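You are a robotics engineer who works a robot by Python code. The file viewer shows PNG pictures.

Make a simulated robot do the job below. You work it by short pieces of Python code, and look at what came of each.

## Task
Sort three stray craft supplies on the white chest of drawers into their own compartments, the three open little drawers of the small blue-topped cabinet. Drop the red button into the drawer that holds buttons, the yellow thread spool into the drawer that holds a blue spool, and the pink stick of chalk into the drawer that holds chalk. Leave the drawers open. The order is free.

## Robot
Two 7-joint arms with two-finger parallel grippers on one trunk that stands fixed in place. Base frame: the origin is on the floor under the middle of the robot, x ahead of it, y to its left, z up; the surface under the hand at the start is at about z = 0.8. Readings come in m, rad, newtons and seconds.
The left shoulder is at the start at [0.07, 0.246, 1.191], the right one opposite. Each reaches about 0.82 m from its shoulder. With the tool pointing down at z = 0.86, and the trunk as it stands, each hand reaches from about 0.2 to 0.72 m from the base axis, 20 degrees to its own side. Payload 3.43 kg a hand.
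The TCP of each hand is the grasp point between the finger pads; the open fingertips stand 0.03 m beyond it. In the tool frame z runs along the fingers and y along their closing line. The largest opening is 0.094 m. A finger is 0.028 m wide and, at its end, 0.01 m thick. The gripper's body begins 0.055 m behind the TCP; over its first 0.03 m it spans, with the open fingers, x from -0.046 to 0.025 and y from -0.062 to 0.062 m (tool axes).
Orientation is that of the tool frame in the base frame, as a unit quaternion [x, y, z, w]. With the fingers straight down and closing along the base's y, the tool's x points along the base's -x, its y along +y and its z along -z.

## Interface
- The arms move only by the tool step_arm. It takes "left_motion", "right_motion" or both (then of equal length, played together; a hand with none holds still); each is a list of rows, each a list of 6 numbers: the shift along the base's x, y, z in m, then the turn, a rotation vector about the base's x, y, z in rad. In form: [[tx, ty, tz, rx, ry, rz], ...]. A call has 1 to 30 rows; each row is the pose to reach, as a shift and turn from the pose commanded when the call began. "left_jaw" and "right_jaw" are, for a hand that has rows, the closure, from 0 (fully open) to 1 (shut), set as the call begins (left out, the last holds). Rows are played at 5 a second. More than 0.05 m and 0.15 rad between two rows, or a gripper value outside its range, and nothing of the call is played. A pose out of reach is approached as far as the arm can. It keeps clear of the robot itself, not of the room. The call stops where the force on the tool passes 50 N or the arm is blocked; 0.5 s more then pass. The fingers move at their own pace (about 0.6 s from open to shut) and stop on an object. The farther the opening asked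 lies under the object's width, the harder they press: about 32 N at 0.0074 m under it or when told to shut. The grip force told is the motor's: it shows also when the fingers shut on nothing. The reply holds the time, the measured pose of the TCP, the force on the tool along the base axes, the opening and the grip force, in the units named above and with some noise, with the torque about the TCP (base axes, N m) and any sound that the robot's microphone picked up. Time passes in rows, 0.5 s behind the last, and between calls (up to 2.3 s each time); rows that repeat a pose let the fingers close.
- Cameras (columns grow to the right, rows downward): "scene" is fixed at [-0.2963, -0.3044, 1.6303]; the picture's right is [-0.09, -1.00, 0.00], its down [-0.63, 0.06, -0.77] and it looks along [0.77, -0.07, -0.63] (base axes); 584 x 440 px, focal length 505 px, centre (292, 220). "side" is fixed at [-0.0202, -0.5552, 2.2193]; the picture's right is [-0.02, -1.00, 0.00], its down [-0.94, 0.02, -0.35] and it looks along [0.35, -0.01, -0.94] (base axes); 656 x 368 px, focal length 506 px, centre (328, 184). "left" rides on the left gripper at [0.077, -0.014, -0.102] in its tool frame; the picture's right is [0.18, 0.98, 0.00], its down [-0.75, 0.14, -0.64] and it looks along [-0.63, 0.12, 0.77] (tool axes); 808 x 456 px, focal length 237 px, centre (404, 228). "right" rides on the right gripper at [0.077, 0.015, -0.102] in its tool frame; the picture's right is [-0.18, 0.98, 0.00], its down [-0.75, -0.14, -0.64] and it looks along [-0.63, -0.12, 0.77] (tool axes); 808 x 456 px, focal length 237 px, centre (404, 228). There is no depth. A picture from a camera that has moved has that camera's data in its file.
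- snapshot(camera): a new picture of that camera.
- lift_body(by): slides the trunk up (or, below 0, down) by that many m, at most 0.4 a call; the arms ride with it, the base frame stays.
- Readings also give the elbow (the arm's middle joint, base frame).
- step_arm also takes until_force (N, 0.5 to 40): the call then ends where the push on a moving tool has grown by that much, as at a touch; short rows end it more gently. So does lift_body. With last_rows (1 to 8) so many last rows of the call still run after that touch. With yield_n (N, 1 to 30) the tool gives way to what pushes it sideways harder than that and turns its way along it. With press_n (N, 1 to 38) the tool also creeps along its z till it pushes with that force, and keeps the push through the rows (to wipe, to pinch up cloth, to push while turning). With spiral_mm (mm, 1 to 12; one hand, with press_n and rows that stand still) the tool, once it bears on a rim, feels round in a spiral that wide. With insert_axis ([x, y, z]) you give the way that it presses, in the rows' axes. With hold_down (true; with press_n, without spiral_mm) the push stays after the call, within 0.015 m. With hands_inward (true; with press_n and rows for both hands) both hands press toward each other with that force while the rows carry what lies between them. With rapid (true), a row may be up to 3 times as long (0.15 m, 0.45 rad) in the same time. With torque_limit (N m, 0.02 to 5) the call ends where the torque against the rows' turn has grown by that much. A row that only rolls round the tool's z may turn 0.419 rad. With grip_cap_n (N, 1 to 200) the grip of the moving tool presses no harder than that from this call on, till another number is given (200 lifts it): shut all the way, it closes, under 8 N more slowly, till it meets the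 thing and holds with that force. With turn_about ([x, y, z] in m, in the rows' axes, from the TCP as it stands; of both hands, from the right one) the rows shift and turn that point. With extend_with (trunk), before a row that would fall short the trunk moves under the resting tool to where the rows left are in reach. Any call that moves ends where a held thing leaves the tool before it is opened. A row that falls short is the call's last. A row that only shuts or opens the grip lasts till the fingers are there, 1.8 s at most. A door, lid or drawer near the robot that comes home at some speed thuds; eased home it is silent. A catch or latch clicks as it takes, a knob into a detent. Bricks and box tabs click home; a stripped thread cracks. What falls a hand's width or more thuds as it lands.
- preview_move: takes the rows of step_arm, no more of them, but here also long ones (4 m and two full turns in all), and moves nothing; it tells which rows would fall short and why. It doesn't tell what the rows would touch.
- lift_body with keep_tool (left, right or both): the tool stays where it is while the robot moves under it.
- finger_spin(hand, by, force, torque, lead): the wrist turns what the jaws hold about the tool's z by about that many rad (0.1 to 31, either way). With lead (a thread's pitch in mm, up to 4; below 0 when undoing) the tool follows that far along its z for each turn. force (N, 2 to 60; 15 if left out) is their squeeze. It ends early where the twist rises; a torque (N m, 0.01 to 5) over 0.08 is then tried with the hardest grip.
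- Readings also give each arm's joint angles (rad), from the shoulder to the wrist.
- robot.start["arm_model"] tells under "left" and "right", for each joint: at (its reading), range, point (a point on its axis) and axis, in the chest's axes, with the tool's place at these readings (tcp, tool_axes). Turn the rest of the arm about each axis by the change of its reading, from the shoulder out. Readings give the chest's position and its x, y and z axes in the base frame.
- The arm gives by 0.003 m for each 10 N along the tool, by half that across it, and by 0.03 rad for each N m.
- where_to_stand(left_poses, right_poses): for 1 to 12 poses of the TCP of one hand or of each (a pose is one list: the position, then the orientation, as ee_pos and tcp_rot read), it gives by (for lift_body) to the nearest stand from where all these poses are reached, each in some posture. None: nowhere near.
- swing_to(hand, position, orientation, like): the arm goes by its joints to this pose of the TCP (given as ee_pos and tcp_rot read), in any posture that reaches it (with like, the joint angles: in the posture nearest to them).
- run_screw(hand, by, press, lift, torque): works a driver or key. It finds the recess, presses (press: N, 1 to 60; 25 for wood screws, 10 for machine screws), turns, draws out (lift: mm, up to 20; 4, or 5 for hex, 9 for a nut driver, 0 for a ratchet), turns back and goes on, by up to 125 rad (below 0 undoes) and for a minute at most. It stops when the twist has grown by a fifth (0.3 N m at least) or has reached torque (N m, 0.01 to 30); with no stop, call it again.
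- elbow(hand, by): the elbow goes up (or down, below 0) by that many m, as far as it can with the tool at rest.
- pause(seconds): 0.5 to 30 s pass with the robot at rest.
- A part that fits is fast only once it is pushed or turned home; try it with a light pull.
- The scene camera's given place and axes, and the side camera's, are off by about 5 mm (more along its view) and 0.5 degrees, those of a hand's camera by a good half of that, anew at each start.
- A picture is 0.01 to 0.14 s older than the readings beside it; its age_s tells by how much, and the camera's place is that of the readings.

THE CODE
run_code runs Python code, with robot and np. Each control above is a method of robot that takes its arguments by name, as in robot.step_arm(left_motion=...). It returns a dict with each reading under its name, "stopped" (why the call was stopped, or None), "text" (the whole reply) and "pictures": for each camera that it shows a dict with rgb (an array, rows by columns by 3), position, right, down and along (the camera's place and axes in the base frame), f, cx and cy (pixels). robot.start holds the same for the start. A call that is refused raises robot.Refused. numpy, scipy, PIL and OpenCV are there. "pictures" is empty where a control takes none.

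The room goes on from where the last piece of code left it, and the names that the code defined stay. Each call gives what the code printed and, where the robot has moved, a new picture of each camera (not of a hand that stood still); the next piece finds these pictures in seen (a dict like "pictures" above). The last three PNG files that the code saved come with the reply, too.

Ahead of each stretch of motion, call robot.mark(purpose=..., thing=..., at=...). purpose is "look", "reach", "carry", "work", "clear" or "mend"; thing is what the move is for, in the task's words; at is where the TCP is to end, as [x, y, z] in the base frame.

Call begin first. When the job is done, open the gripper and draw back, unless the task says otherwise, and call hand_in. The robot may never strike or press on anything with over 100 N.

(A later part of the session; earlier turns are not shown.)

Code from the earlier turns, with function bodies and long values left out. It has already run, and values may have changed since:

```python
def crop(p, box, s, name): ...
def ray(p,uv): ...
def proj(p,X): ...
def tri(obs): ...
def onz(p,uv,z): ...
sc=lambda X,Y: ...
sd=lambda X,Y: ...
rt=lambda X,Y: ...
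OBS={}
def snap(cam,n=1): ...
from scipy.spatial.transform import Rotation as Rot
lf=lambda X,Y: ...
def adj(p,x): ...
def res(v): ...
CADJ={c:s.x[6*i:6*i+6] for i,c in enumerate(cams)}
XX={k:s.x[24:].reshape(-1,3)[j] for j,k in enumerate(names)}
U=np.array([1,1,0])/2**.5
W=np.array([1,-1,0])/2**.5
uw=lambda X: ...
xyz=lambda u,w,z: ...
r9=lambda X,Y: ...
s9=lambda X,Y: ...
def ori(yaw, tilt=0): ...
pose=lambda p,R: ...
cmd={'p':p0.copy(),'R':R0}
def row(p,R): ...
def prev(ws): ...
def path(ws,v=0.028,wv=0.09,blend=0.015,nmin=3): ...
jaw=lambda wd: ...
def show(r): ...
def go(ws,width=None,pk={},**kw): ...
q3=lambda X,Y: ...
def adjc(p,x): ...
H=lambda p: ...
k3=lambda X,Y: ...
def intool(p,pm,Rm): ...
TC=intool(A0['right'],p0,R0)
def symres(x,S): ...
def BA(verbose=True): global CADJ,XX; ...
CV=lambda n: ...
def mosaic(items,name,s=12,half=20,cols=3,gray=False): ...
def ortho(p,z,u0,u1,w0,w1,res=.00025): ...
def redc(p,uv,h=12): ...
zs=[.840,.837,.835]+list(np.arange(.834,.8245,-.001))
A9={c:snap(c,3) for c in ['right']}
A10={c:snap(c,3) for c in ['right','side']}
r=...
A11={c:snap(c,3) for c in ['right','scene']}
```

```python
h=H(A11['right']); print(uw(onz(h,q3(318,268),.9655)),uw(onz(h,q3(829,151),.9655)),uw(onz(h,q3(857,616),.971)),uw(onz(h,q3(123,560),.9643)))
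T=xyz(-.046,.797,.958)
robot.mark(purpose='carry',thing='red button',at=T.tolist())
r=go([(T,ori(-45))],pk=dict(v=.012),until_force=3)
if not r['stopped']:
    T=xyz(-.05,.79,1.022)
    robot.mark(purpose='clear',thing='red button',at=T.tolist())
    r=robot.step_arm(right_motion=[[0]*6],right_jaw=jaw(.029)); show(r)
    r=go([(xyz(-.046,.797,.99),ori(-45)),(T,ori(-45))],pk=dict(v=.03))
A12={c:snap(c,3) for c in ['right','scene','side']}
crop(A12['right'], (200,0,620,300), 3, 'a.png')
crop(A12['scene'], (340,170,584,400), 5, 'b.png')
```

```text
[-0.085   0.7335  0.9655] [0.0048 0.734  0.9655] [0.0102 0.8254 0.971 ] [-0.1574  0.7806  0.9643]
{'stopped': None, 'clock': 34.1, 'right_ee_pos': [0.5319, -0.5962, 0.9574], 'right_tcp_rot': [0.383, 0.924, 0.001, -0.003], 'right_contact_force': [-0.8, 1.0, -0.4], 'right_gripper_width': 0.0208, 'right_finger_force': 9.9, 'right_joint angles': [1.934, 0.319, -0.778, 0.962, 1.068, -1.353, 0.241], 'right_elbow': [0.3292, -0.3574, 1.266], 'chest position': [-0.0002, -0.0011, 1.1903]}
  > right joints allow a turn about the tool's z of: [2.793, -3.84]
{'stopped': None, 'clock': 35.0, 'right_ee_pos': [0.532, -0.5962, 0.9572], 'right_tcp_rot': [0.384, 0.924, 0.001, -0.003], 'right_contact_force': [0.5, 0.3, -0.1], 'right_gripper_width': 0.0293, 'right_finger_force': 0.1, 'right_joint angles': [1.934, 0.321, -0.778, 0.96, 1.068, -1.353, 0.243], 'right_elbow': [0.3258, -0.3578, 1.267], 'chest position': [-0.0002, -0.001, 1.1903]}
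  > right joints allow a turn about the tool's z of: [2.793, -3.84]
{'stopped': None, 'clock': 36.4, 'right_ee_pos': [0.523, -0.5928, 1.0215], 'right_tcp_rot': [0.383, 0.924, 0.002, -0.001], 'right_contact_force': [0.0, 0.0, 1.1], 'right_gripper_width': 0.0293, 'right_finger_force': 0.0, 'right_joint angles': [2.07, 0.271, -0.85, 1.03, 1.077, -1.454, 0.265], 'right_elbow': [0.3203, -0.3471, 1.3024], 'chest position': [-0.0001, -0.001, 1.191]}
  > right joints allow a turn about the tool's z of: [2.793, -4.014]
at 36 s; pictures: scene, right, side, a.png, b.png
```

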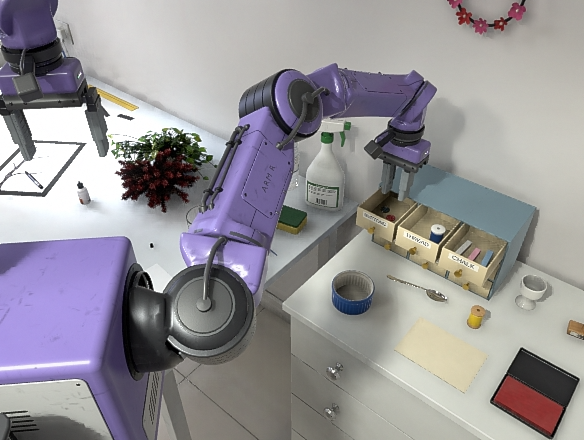

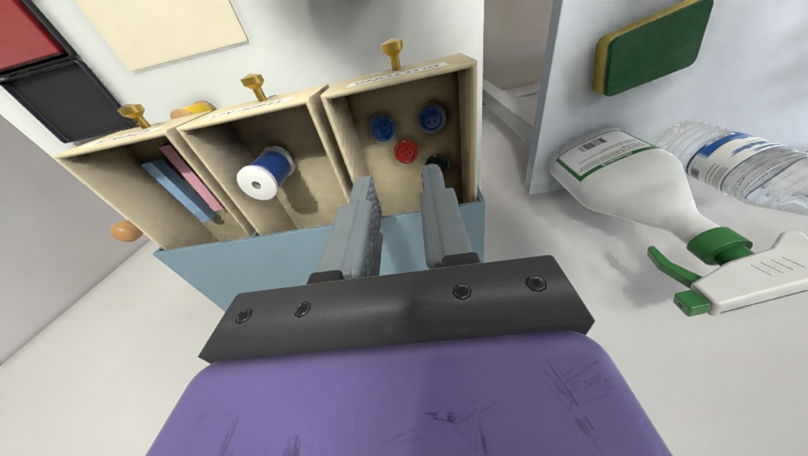

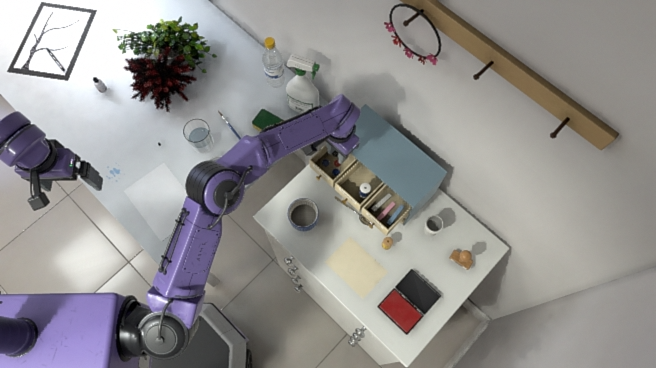

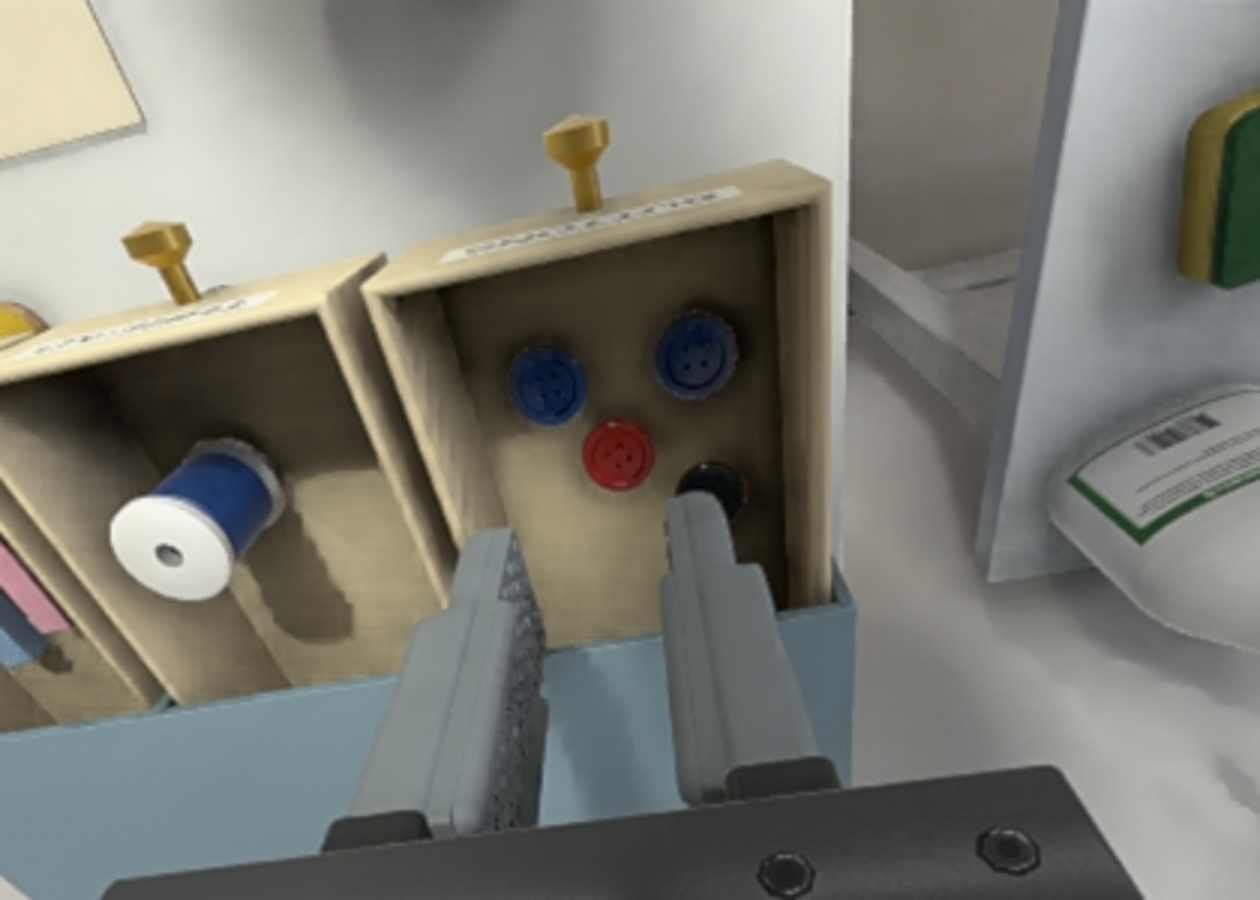

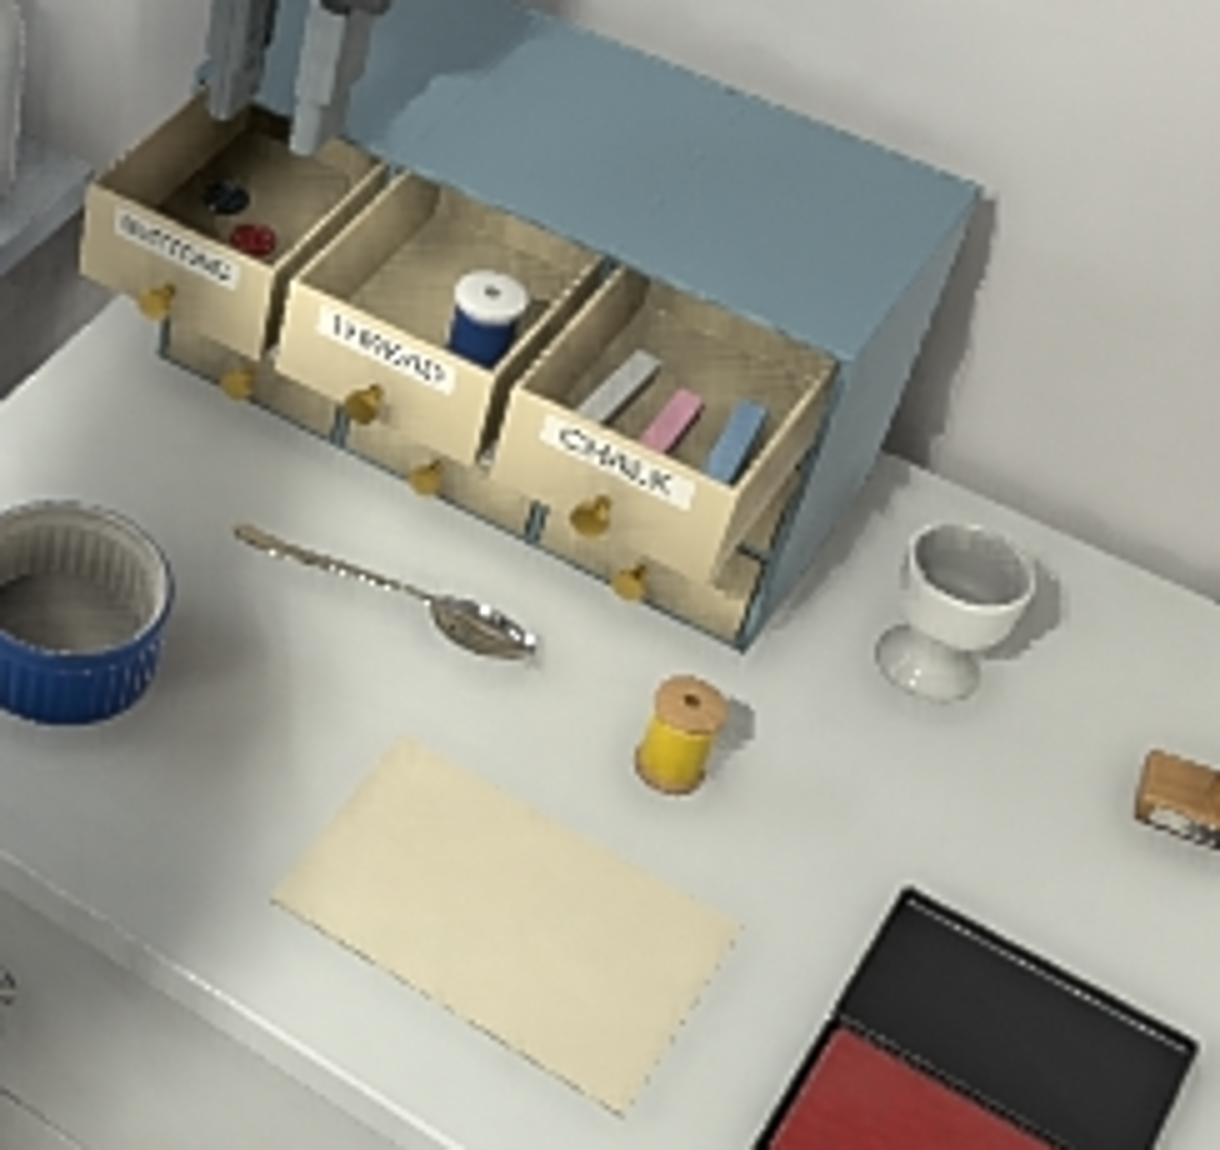

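```python
def boxpts(x,y,z,st=.004):
    g=[np.linspace(a,b,max(2,int(round((b-a)/st))+1)) for a,b in (x,y,z)]
    P=np.stack(np.meshgrid(*g,indexing='ij'),-1); m=np.ones(P.shape[:3],bool); m[1:-1,1:-1,1:-1]=False
    return P[m]
def cylpts(r,z0,z1,st=.005):
    a=np.arange(0,2*np.pi,st/r); return np.array([[r*np.cos(t),r*np.sin(t),z] for t in a for z in np.linspace(z0,z1,int((z1-z0)/st)+2)])
def hand(g):
    f=[]
    for s in (1,-1):
        f.append(boxpts((-.014,.014),sorted((s*g/2,s*(g/2+.0105))),(0,.03),.003)); f.append(boxpts((-.014,.014),sorted((s*g/2,s*(g/2+.015))),(-.055,.001),.003))
    M=np.array([TC['right'],TC['down'],TC['along']])
    return {'fing':np.vstack(f),'body':np.vstack([boxpts((-.025,.025),(-.05,.05),(-.1,-.055)),boxpts((-.046,-.025),(-.02,.02),(-.1,-.055))]),
     'wrist':np.vstack([cylpts(.037,-.135,-.1),cylpts(.05,-.23,-.135)]),'cam':boxpts((-.013,.013),(-.013,.013),(-.03,.002))@M+[.077,.015,-.102]}
B=[((-.288,.008),(.824,.965),(.8,.971)),((-.2822,-.192),(.7345,.824),(.917,.9655)),((-.087,.003),(.7345,.824),(.917,.9655)),
 ((-.185,-.181),(.7345,.824),(.917,.9655)),((-.0985,-.095),(.7345,.824),(.917,.9655)),((-.185,-.095),(.7345,.7385),(.917,.9655)),((-.185,-.095),(.7345,.824),(.917,.921)),
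 ((-.7,.05),(.53,.97),(.5,.801)),((-.5,-.385),(.57,.75),(.8,.818)),((-.108,-.02),(.594,.682),(.8,.85)),((-.22,-.08),(.73,.77),(.8,.812))]
for uk in (-.2372,-.14,-.042): B.append(((uk-.008,uk+.008),(.717,.735),(.927,.943)))
def sdf(P):
    Q=np.c_[P@U,P@W,P[:,2]]; d=np.full(len(P),1.)
    for b in B:
        b=np.array(b); q=np.abs(Q-b.mean(1))-(b[:,1]-b[:,0])/2
        d=np.minimum(d,np.linalg.norm(np.maximum(q,0),axis=1)+np.minimum(q.max(1),0))
    q=np.c_[np.hypot(Q[:,0]+.159,Q[:,1]-.7815)-.015,np.abs(Q[:,2]-.943)-.022]
    return np.minimum(d,np.linalg.norm(np.maximum(q,0),axis=1)+np.minimum(q.max(1),0))
def clr(p,R,Hd): return {k:round(float(sdf(R.apply(P)+p).min()),4) for k,P in Hd.items()}
SP=xyz(-.2887,.746,0)
def gpose(yaw,tilt,d,G): 
    R=ori(yaw,tilt); return G-d*R.apply([0,0,1]),R
H45=hand(.046); H35=hand(.036)
for zG in (.834,):
  for d in (.02,):
    for yaw in (-45,-20,0,15,25):
        for tilt in (35,40,45):
            print(zG,d,yaw,tilt,clr(*gpose(yaw,tilt,d,SP+[0,0,zG]),H45))
print('place')
for drop in (.003,.01):
  for yaw in (0,20,45):
    for tilt in (35,42):
        best=max(((min(clr(*gpose(yaw,tilt,.02,xyz(u,w,.921+.034+drop)),H35).values()),u,w) for u in (-.125,-.121,-.118) for w in (.768,.775,.782,.789,.796)))
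        print(drop,yaw,tilt,best,clr(*gpose(yaw,tilt,.02,xyz(best[1],best[2],.955+drop)),H35))
```

```text
0.834 0.02 -45 35 {'fing': 0.0168, 'body': -0.0048, 'wrist': 0.0255, 'cam': 0.0744}
0.834 0.02 -45 40 {'fing': 0.0163, 'body': 0.0015, 'wrist': 0.033, 'cam': 0.0624}
0.834 0.02 -45 45 {'fing': 0.016, 'body': 0.009, 'wrist': 0.0409, 'cam': 0.0501}
0.834 0.02 -20 35 {'fing': 0.0168, 'body': -0.0016, 'wrist': 0.0316, 'cam': 0.0712}
0.834 0.02 -20 40 {'fing': 0.0163, 'body': 0.0054, 'wrist': 0.0418, 'cam': 0.0599}
0.834 0.02 -20 45 {'fing': 0.016, 'body': 0.0129, 'wrist': 0.0516, 'cam': 0.0471}
0.834 0.02 0 35 {'fing': 0.0168, 'body': 0.0019, 'wrist': 0.036, 'cam': 0.0575}
0.834 0.02 0 40 {'fing': 0.0163, 'body': 0.0095, 'wrist': 0.0461, 'cam': 0.0454}
0.834 0.02 0 45 {'fing': 0.016, 'body': 0.017, 'wrist': 0.0559, 'cam': 0.0331}
0.834 0.02 15 35 {'fing': 0.0168, 'body': 0.0054, 'wrist': 0.0395, 'cam': 0.0574}
0.834 0.02 15 40 {'fing': 0.0163, 'body': 0.0129, 'wrist': 0.0496, 'cam': 0.0454}
0.834 0.02 15 45 {'fing': 0.016, 'body': 0.0204, 'wrist': 0.0594, 'cam': 0.0331}
0.834 0.02 25 35 {'fing': 0.0168, 'body': 0.0076, 'wrist': 0.0417, 'cam': 0.0574}
0.834 0.02 25 40 {'fing': 0.0163, 'body': 0.0152, 'wrist': 0.0518, 'cam': 0.0454}
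0.834 0.02 25 45 {'fing': 0.016, 'body': 0.0227, 'wrist': 0.0616, 'cam': 0.0331}
place
0.003 0 35 (-0.0017, -0.118, 0.789) {'fing': -0.0017, 'body': 0.0396, 'wrist': 0.0707, 'cam': 0.056}
0.003 0 42 (-0.0024, -0.118, 0.789) {'fing': -0.0024, 'body': 0.0315, 'wrist': 0.0595, 'cam': 0.0504}
0.003 20 35 (-0.0011, -0.125, 0.789) {'fing': -0.0011, 'body': 0.0379, 'wrist': 0.0696, 'cam': 0.0346}
0.003 20 42 (-0.001, -0.125, 0.789) {'fing': -0.001, 'body': 0.0315, 'wrist': 0.0569, 'cam': 0.0189}
0.003 45 35 (0.0059, -0.125, 0.782) {'fing': 0.0059, 'body': 0.0341, 'wrist': 0.0696, 'cam': 0.0339}
0.003 45 42 (0.0054, -0.121, 0.782) {'fing': 0.0054, 'body': 0.026, 'wrist': 0.0569, 'cam': 0.017}
0.01 0 35 (-0.0015, -0.125, 0.789) {'fing': -0.0015, 'body': 0.0466, 'wrist': 0.0776, 'cam': 0.0605}
0.01 0 42 (-0.0014, -0.125, 0.789) {'fing': -0.0014, 'body': 0.0385, 'wrist': 0.0664, 'cam': 0.0532}
0.01 20 35 (-0.0007, -0.125, 0.789) {'fing': -0.0007, 'body': 0.0443, 'wrist': 0.0766, 'cam': 0.0415}
0.01 20 42 (0.0011, -0.125, 0.789) {'fing': 0.0011, 'body': 0.038, 'wrist': 0.0639, 'cam': 0.0254}
0.01 45 35 (0.0085, -0.125, 0.782) {'fing': 0.0085, 'body': 0.0411, 'wrist': 0.0766, 'cam': 0.0409}
0.01 45 42 (0.0071, -0.125, 0.782) {'fing': 0.0071, 'body': 0.033, 'wrist': 0.0639, 'cam': 0.024}
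at 36 s; pictures: none, as the robot has not moved
```

```python
def chk(ws,Hd,start=None,**pk):
    keep=dict(cmd)
    if start: cmd['p'],cmd['R']=start
    rows=path(ws,**pk); m={}
    full=np.vstack([np.zeros(6),rows])
    for a,b in zip(full[:-1],full[1:]):
        for t in (.5,1):
            q=a+(b-a)*t
            for k,v in clr(cmd['p']+q[:3],Rot.from_rotvec(q[3:])*cmd['R'],Hd).items(): m[k]=min(m.get(k,1),v)
    D=np.diff(full,axis=0); print(len(rows),np.linalg.norm(D[:,:3],axis=1).max().round(3),np.linalg.norm(D[:,3:],axis=1).max().round(3),m)
    cmd.update(keep); return rows
Tg,Rg=gpose(10,42,.018,SP+[0,0,.834]); hg=np.array([np.cos(np.radians(10)),np.sin(np.radians(10)),0])
Tpre=Tg-.045*hg+[0,0,.022]
ws_in=[(xyz(-.17,.68,1.03),ori(-25,10)),(xyz(-.31,.675,.96),ori(3,36)),(Tpre,Rg)]
rows=chk(ws_in,hand(.05),v=.03,wv=.11,blend=.025)
print(robot.preview_move(right_motion=rows.tolist())['text'])
chk([(Tg,Rg)],hand(.05),start=(Tpre,Rg))
Tp,Rp=gpose(45,42,.018,xyz(-.122,.7815,.921+.034+.003))
HS=hand(.03); HS['spool']=Rg.inv().apply(cylpts(.015,.802,.845)+SP-Tg)
ws_out=[(Tg-.012*hg+[0,0,.014],Rg),(Tg-.05*hg+[0,0,.06],Rg),(Tg-.04*hg+[0,0,.195],ori(22,42)),(Tp+[0,0,.075]-.02*U,ori(43,42)),(Tp+[0,0,.06],Rp)]
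rows=chk(ws_out,HS,start=(Tg,Rg),v=.028,blend=.014)
print([clr(Tg+q[:3],Rot.from_rotvec(q[3:])*Rg,HS)['spool'] for q in rows])
print(prev(ws_in+[(Tg,Rg)]+ws_out+[(Tp,Rp)]))
print(Tg,Tp)
```

```text
17 0.032 0.117 {'fing': 0.015, 'body': 0.0566, 'wrist': 0.0954, 'cam': 0.061}
every row is in reach
4 0.019 0.0 {'fing': 0.0147, 'body': 0.0134, 'wrist': 0.0511, 'cam': 0.039}
18 0.028 0.055 {'fing': 0.0165, 'body': 0.015, 'wrist': 0.0526, 'cam': 0.0408, 'spool': 0.0028}
[0.0046, 0.0155, 0.0337, 0.0339, 0.0336, 0.0317, 0.0296, 0.0276, 0.0331, 0.032, 0.0327, 0.0333, 0.0339, 0.0345, 0.0352, 0.0305, 0.0238, 0.0221]
every row is in reach
[ 0.31149856 -0.73373487  0.84737661] [ 0.45782028 -0.64738762  0.97137661]
at 36 s; pictures: scene, side
```

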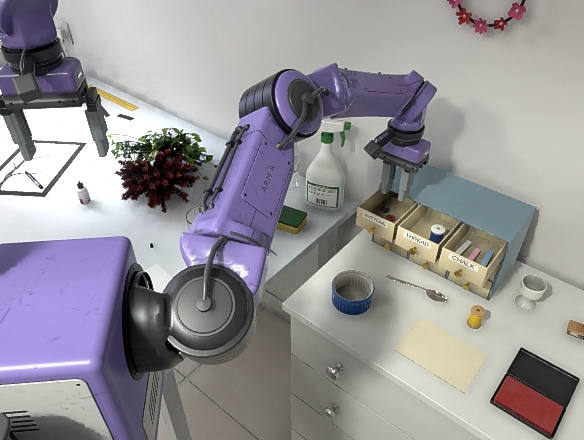

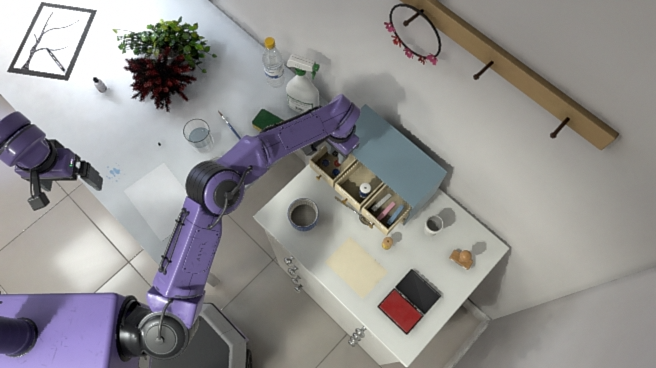

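```python
ws_in[0]=(xyz(-.17,.68,1.038),ori(-25,10))
robot.mark(purpose='reach',thing='yellow thread spool',at=Tg.tolist())
r=go(ws_in,width=.05,pk=dict(v=.03,wv=.11,blend=.025))
A13={c:snap(c,3) for c in ['right','scene','side']}
crop(A13['right'], (200,0,620,300), 3, 'a.png')
h=H(A13['right']); print((proj(h,SP+[0,0,.8445])-[200,0])*3,(proj(h,SP+[0,0,.8])-[200,0])*3)
crop(A13['scene'], (400,210,560,380), 6, 'b.png')
```

```text
{'stopped': None, 'clock': 40.3, 'right_ee_pos': [0.2668, -0.7419, 0.868], 'right_tcp_rot': [-0.084, 0.929, 0.032, 0.358], 'right_contact_force': [-0.5, -0.3, -0.6], 'right_gripper_width': 0.05, 'right_finger_force': 0.1, 'right_joint angles': [2.599, 1.222, -1.079, 1.175, 1.344, -1.197, -1.965], 'right_elbow': [0.1189, -0.5251, 1.2502], 'chest position': [-0.0004, -0.0012, 1.1906]}
  > right joints allow a turn about the tool's z of: [4.887, -1.047]
[628.00357741 600.24816283] [606.08517588 441.67333821]
at 40 s; pictures: scene, right, side, a.png, b.png
```

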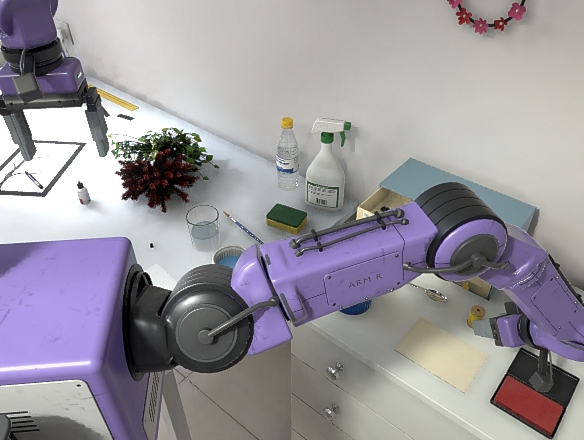

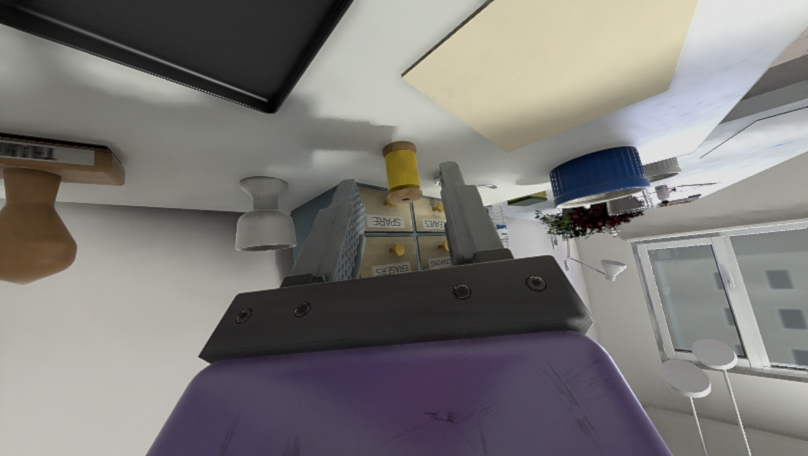

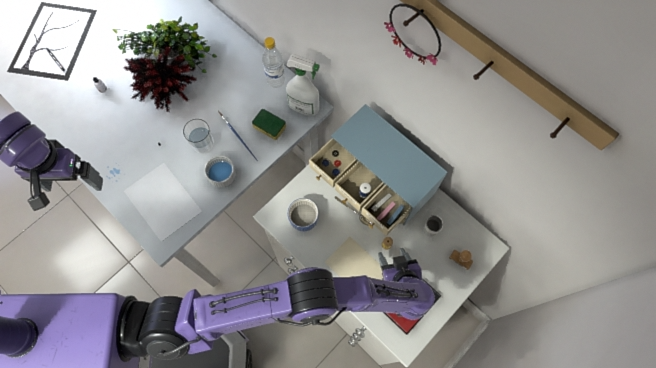

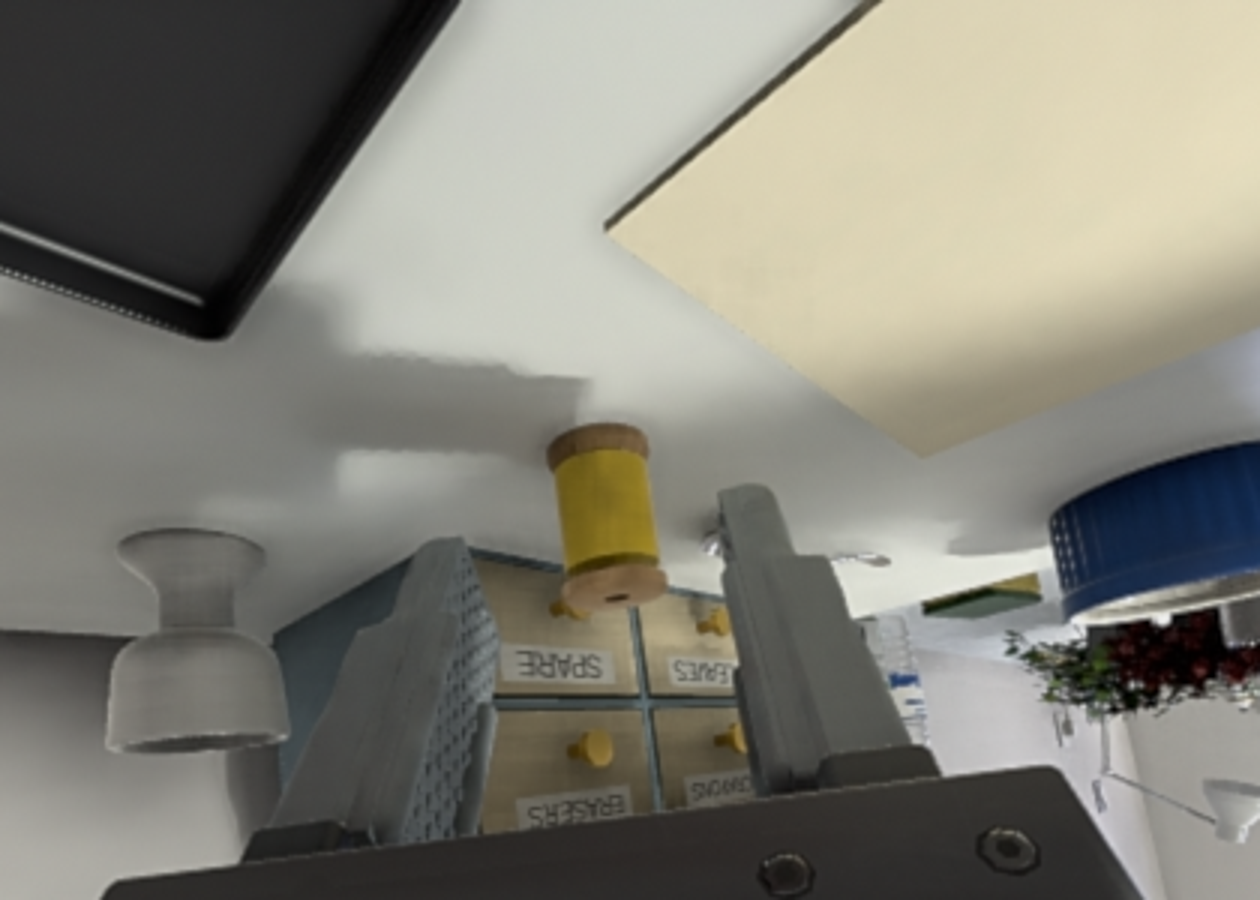

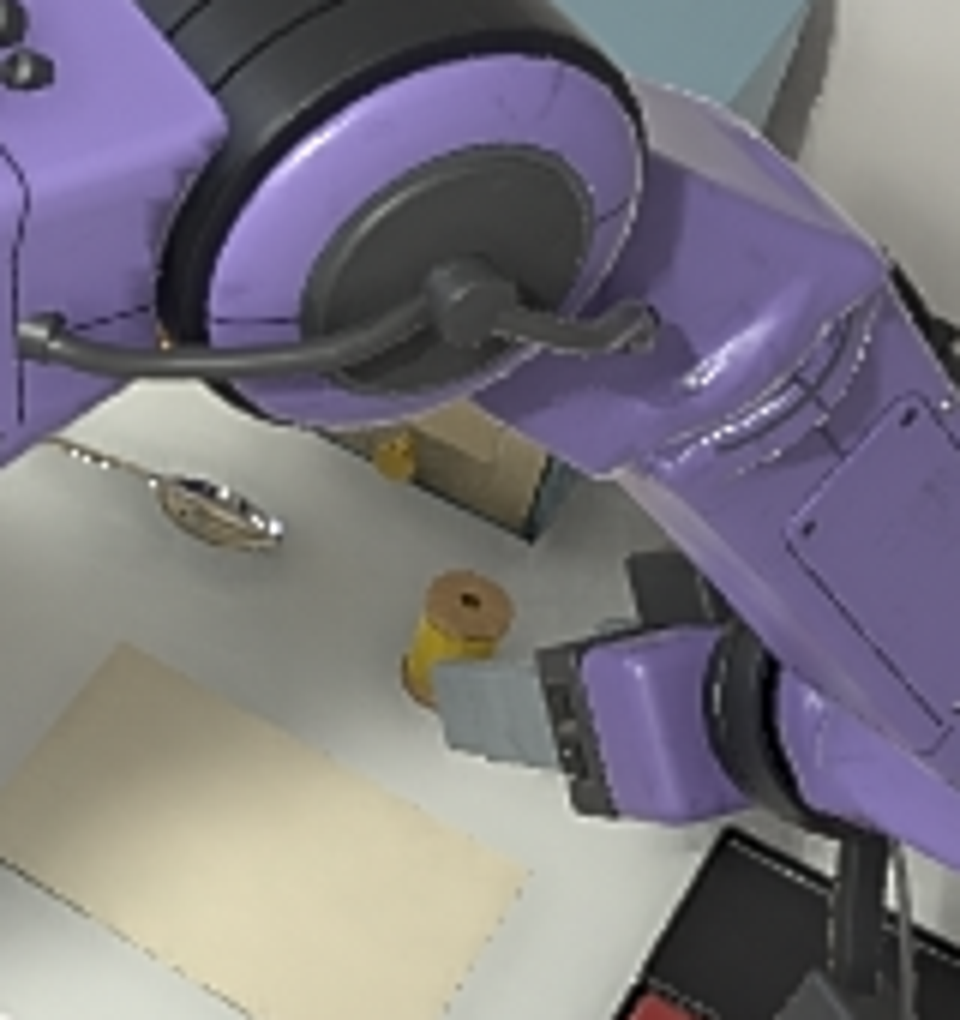

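```python
cT=adjc(TC,CADJ['right'])
o,d=ray(cT,q3(617,597)); Xt=Rg.inv().apply(SP+[0,0,.8445]-cmd['p']); Xs=o+d*np.linalg.norm(Xt-o); print(Xt,Xs)
dy=float(np.clip(Xs[1],-.004,.004))
Tg2=Tg+Rg.apply([0,dy,0])
robot.mark(purpose='reach',thing='yellow thread spool',at=Tg2.tolist())
r=go([(Tg2,Rg)],pk=dict(v=.012),until_force=4)
A14={c:snap(c,3) for c in ['right','scene','side']}
crop(A14['right'], (310,110,490,280), 6, 'a.png')
crop(A14['side'], (350,200,450,300), 10, 'b.png')
```

```text
[-0.02574652  0.          0.05665704] [-0.02509394 -0.00086367  0.05698256]
{'stopped': None, 'clock': 43.0, 'right_ee_pos': [0.3117, -0.7344, 0.8465], 'right_tcp_rot': [-0.082, 0.93, 0.031, 0.358], 'right_contact_force': [-0.6, 0.4, -0.3], 'right_gripper_width': 0.05, 'right_finger_force': 0.1, 'right_joint angles': [2.501, 1.285, -0.827, 1.115, 1.169, -1.051, -1.922], 'right_elbow': [0.1202, -0.5286, 1.2268], 'chest position': [-0.0003, -0.0012, 1.1906]}
  > right joints allow a turn about the tool's z of: [4.887, -1.047]
at 43 s; pictures: scene, right, side, a.png, b.png
```

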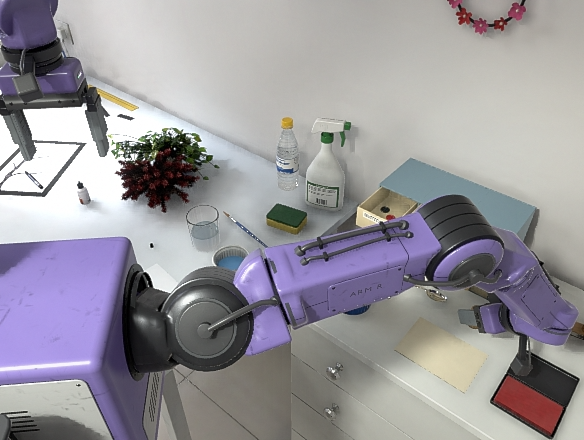

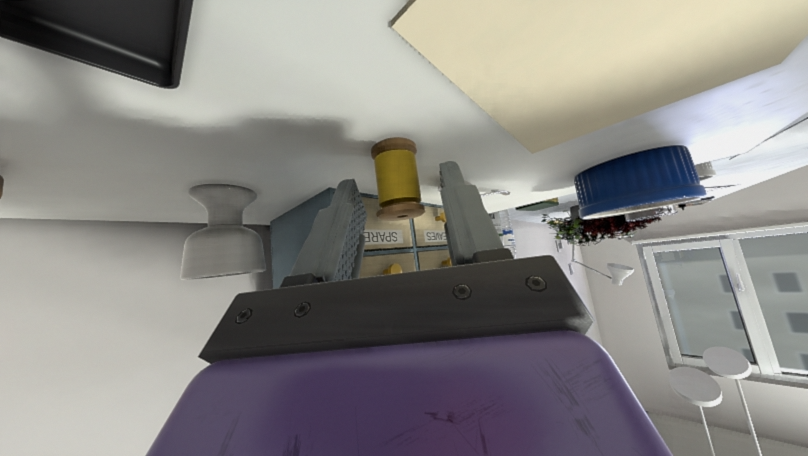

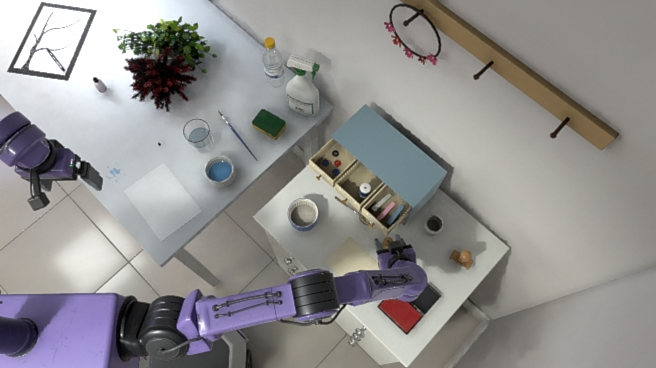

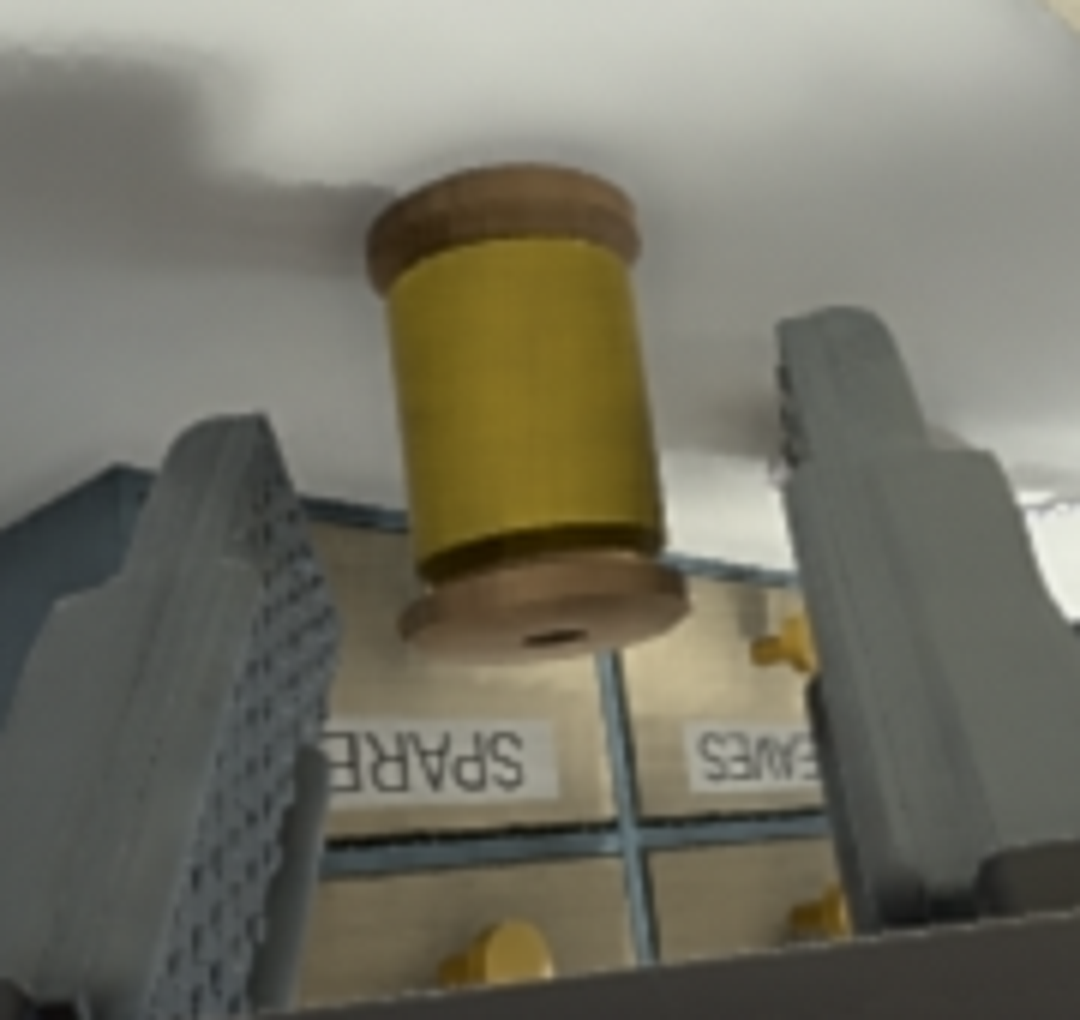

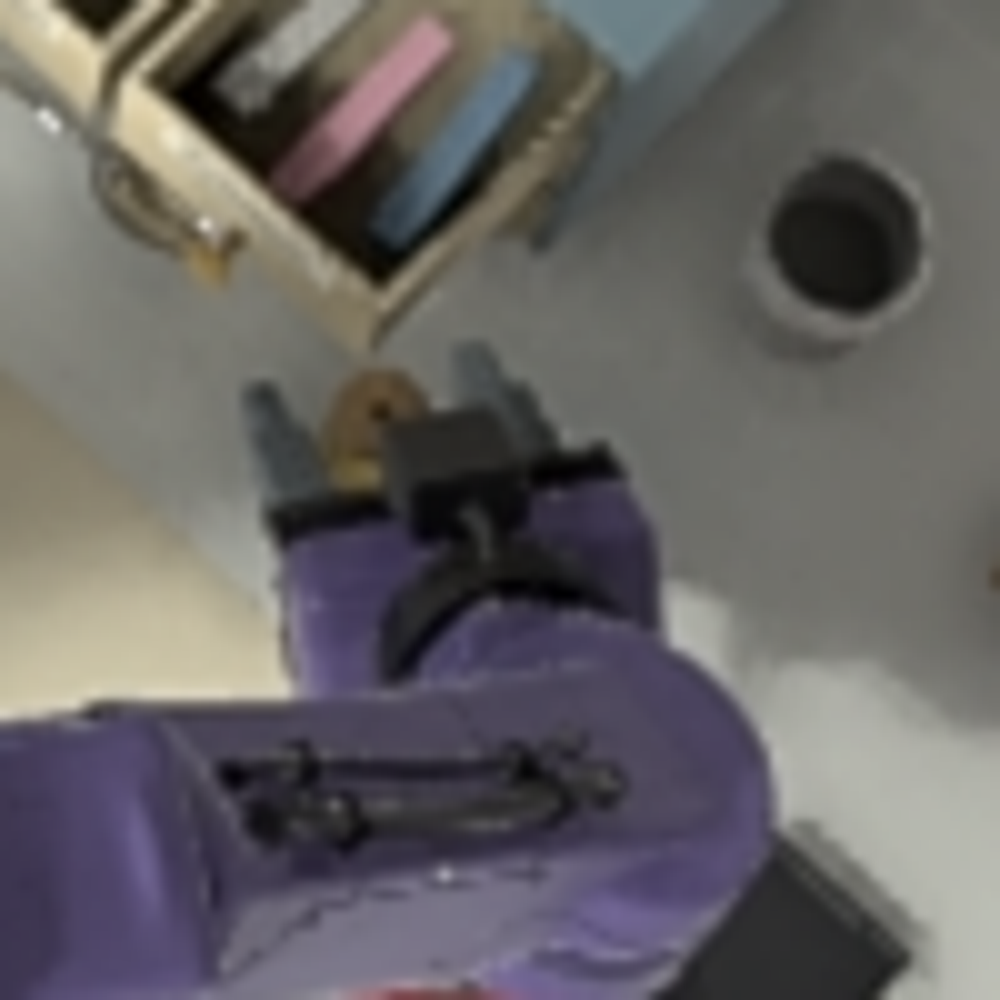

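```python
r=robot.step_arm(right_motion=[[0]*6],right_jaw=1,grip_cap_n=15); show(r)
A15={c:snap(c,3) for c in ['right']}
crop(A15['right'], (310,110,490,280), 6, 'a.png')
ws_out=[(Tg2-.012*hg+[0,0,.014],Rg),(Tg2-.05*hg+[0,0,.06],Rg),(Tg2-.04*hg+[0,0,.195],ori(22,42)),(Tp+[0,0,.075]-.02*U,ori(43,42)),(Tp+[0,0,.06],Rp)]
rows=chk(ws_out,HS,v=.028,blend=.014)
print(robot.preview_move(right_motion=rows.tolist()+[row(Tp,Rp)])['text'])
```

```text
{'stopped': None, 'clock': 44.9, 'right_ee_pos': [0.3116, -0.7345, 0.8465], 'right_tcp_rot': [-0.082, 0.93, 0.032, 0.358], 'right_contact_force': [-0.1, 0.0, 1.6], 'right_gripper_width': 0.0268, 'right_finger_force': 15.5, 'right_joint angles': [2.501, 1.286, -0.824, 1.112, 1.168, -1.052, -1.918], 'right_elbow': [0.1227, -0.529, 1.2245], 'chest position': [-0.0004, -0.001, 1.1906]}
  > right joints allow a turn about the tool's z of: [4.887, -1.047]
18 0.029 0.055 {'fing': 0.0165, 'body': 0.0151, 'wrist': 0.0527, 'cam': 0.0408, 'spool': 0.0028}
every row is in reach
at 45 s; pictures: scene, right, side, a.png
```

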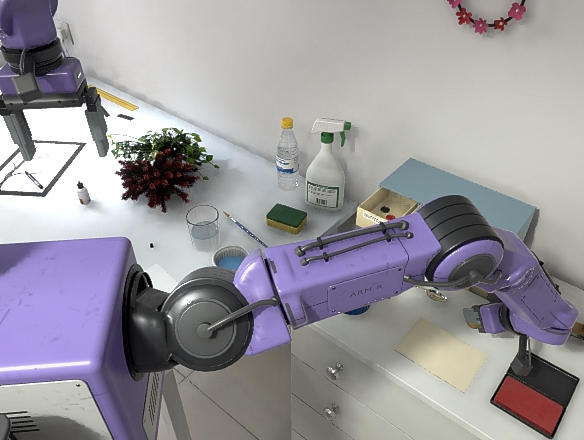

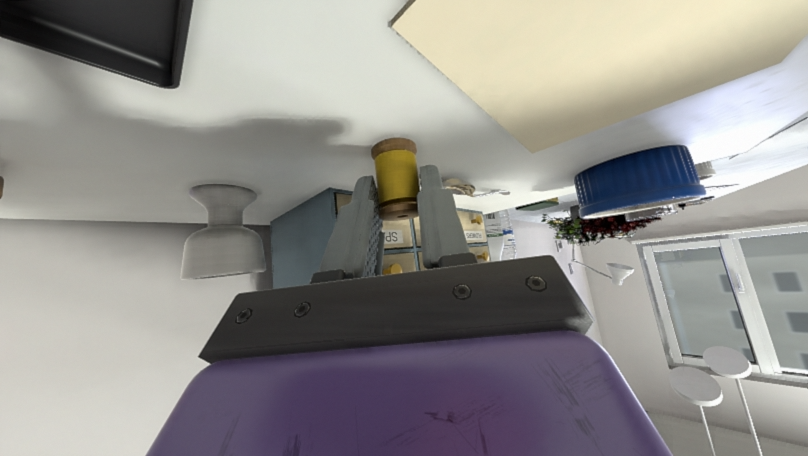

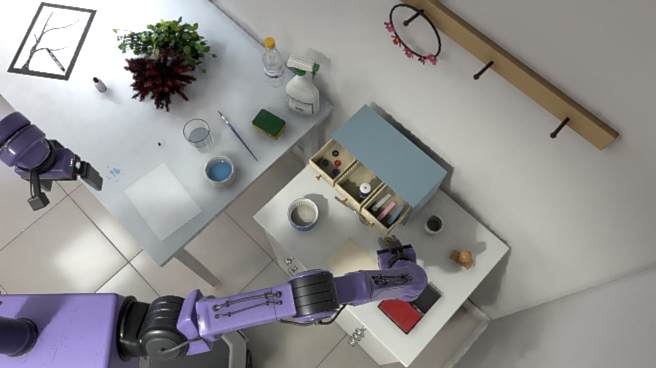

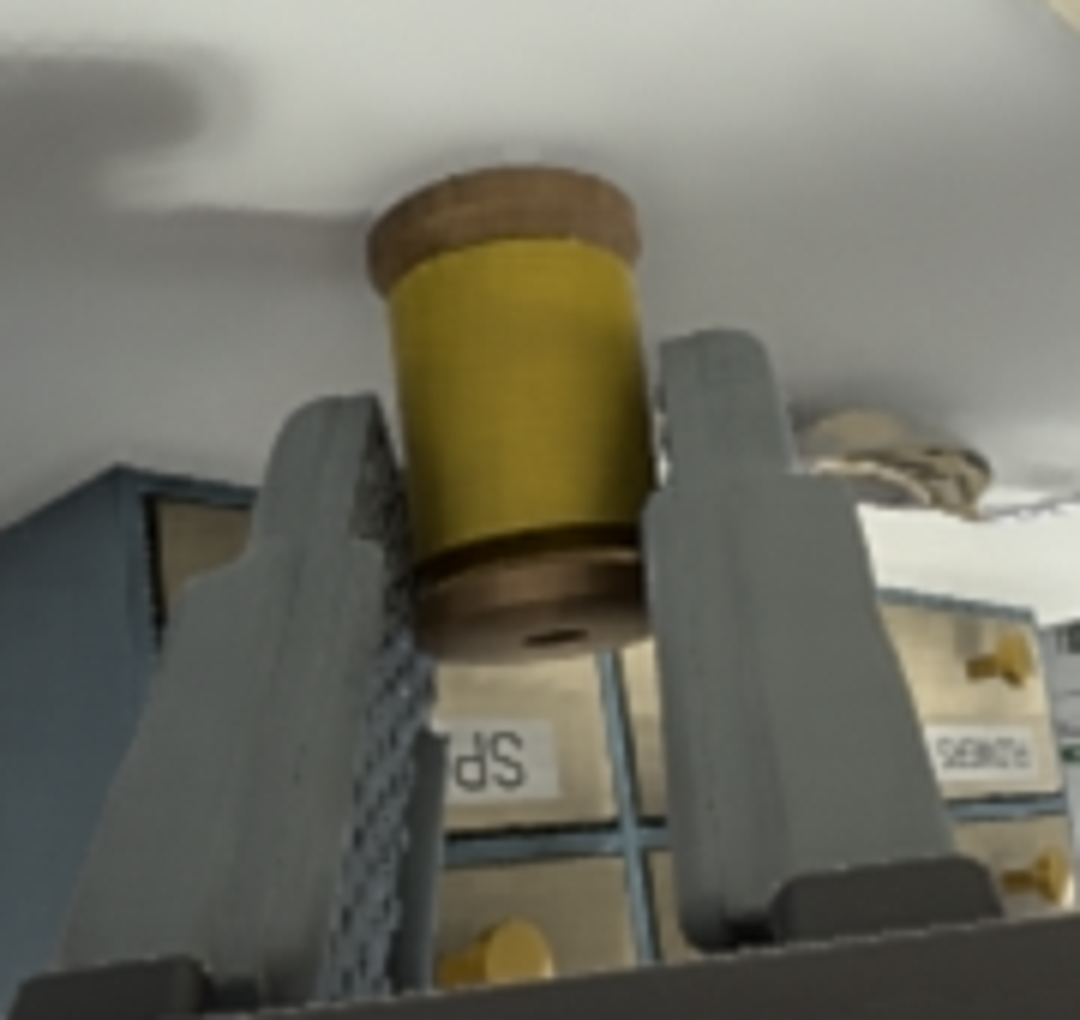

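```python
robot.mark(purpose='carry',thing='yellow thread spool',at=Tp.tolist())
r=go(ws_out,pk=dict(v=.028,blend=.014))
A16={c:snap(c,3) for c in ['right','scene','side','left']}
crop(A16['right'], (200,0,620,300), 3, 'a.png')
crop(A16['scene'], (360,150,520,300), 7, 'b.png')
crop(A16['side'], (305,135,415,235), 10, 'c.png')
```

```text
{'stopped': None, 'clock': 48.8, 'right_ee_pos': [0.4576, -0.6467, 1.0314], 'right_tcp_rot': [-0.358, 0.862, 0.137, 0.331], 'right_contact_force': [0.1, -0.7, -0.3], 'right_gripper_width': 0.0268, 'right_finger_force': 15.4, 'right_joint angles': [2.34, 0.789, -0.744, 1.019, 1.347, -1.665, -1.62], 'right_elbow': [0.2222, -0.4667, 1.3086], 'chest position': [-0.0001, -0.0011, 1.19]}
  > right joints allow a turn about the tool's z of: [4.538, -1.396]
at 49 s; pictures: scene, right, side, a.png, b.png, c.png
```

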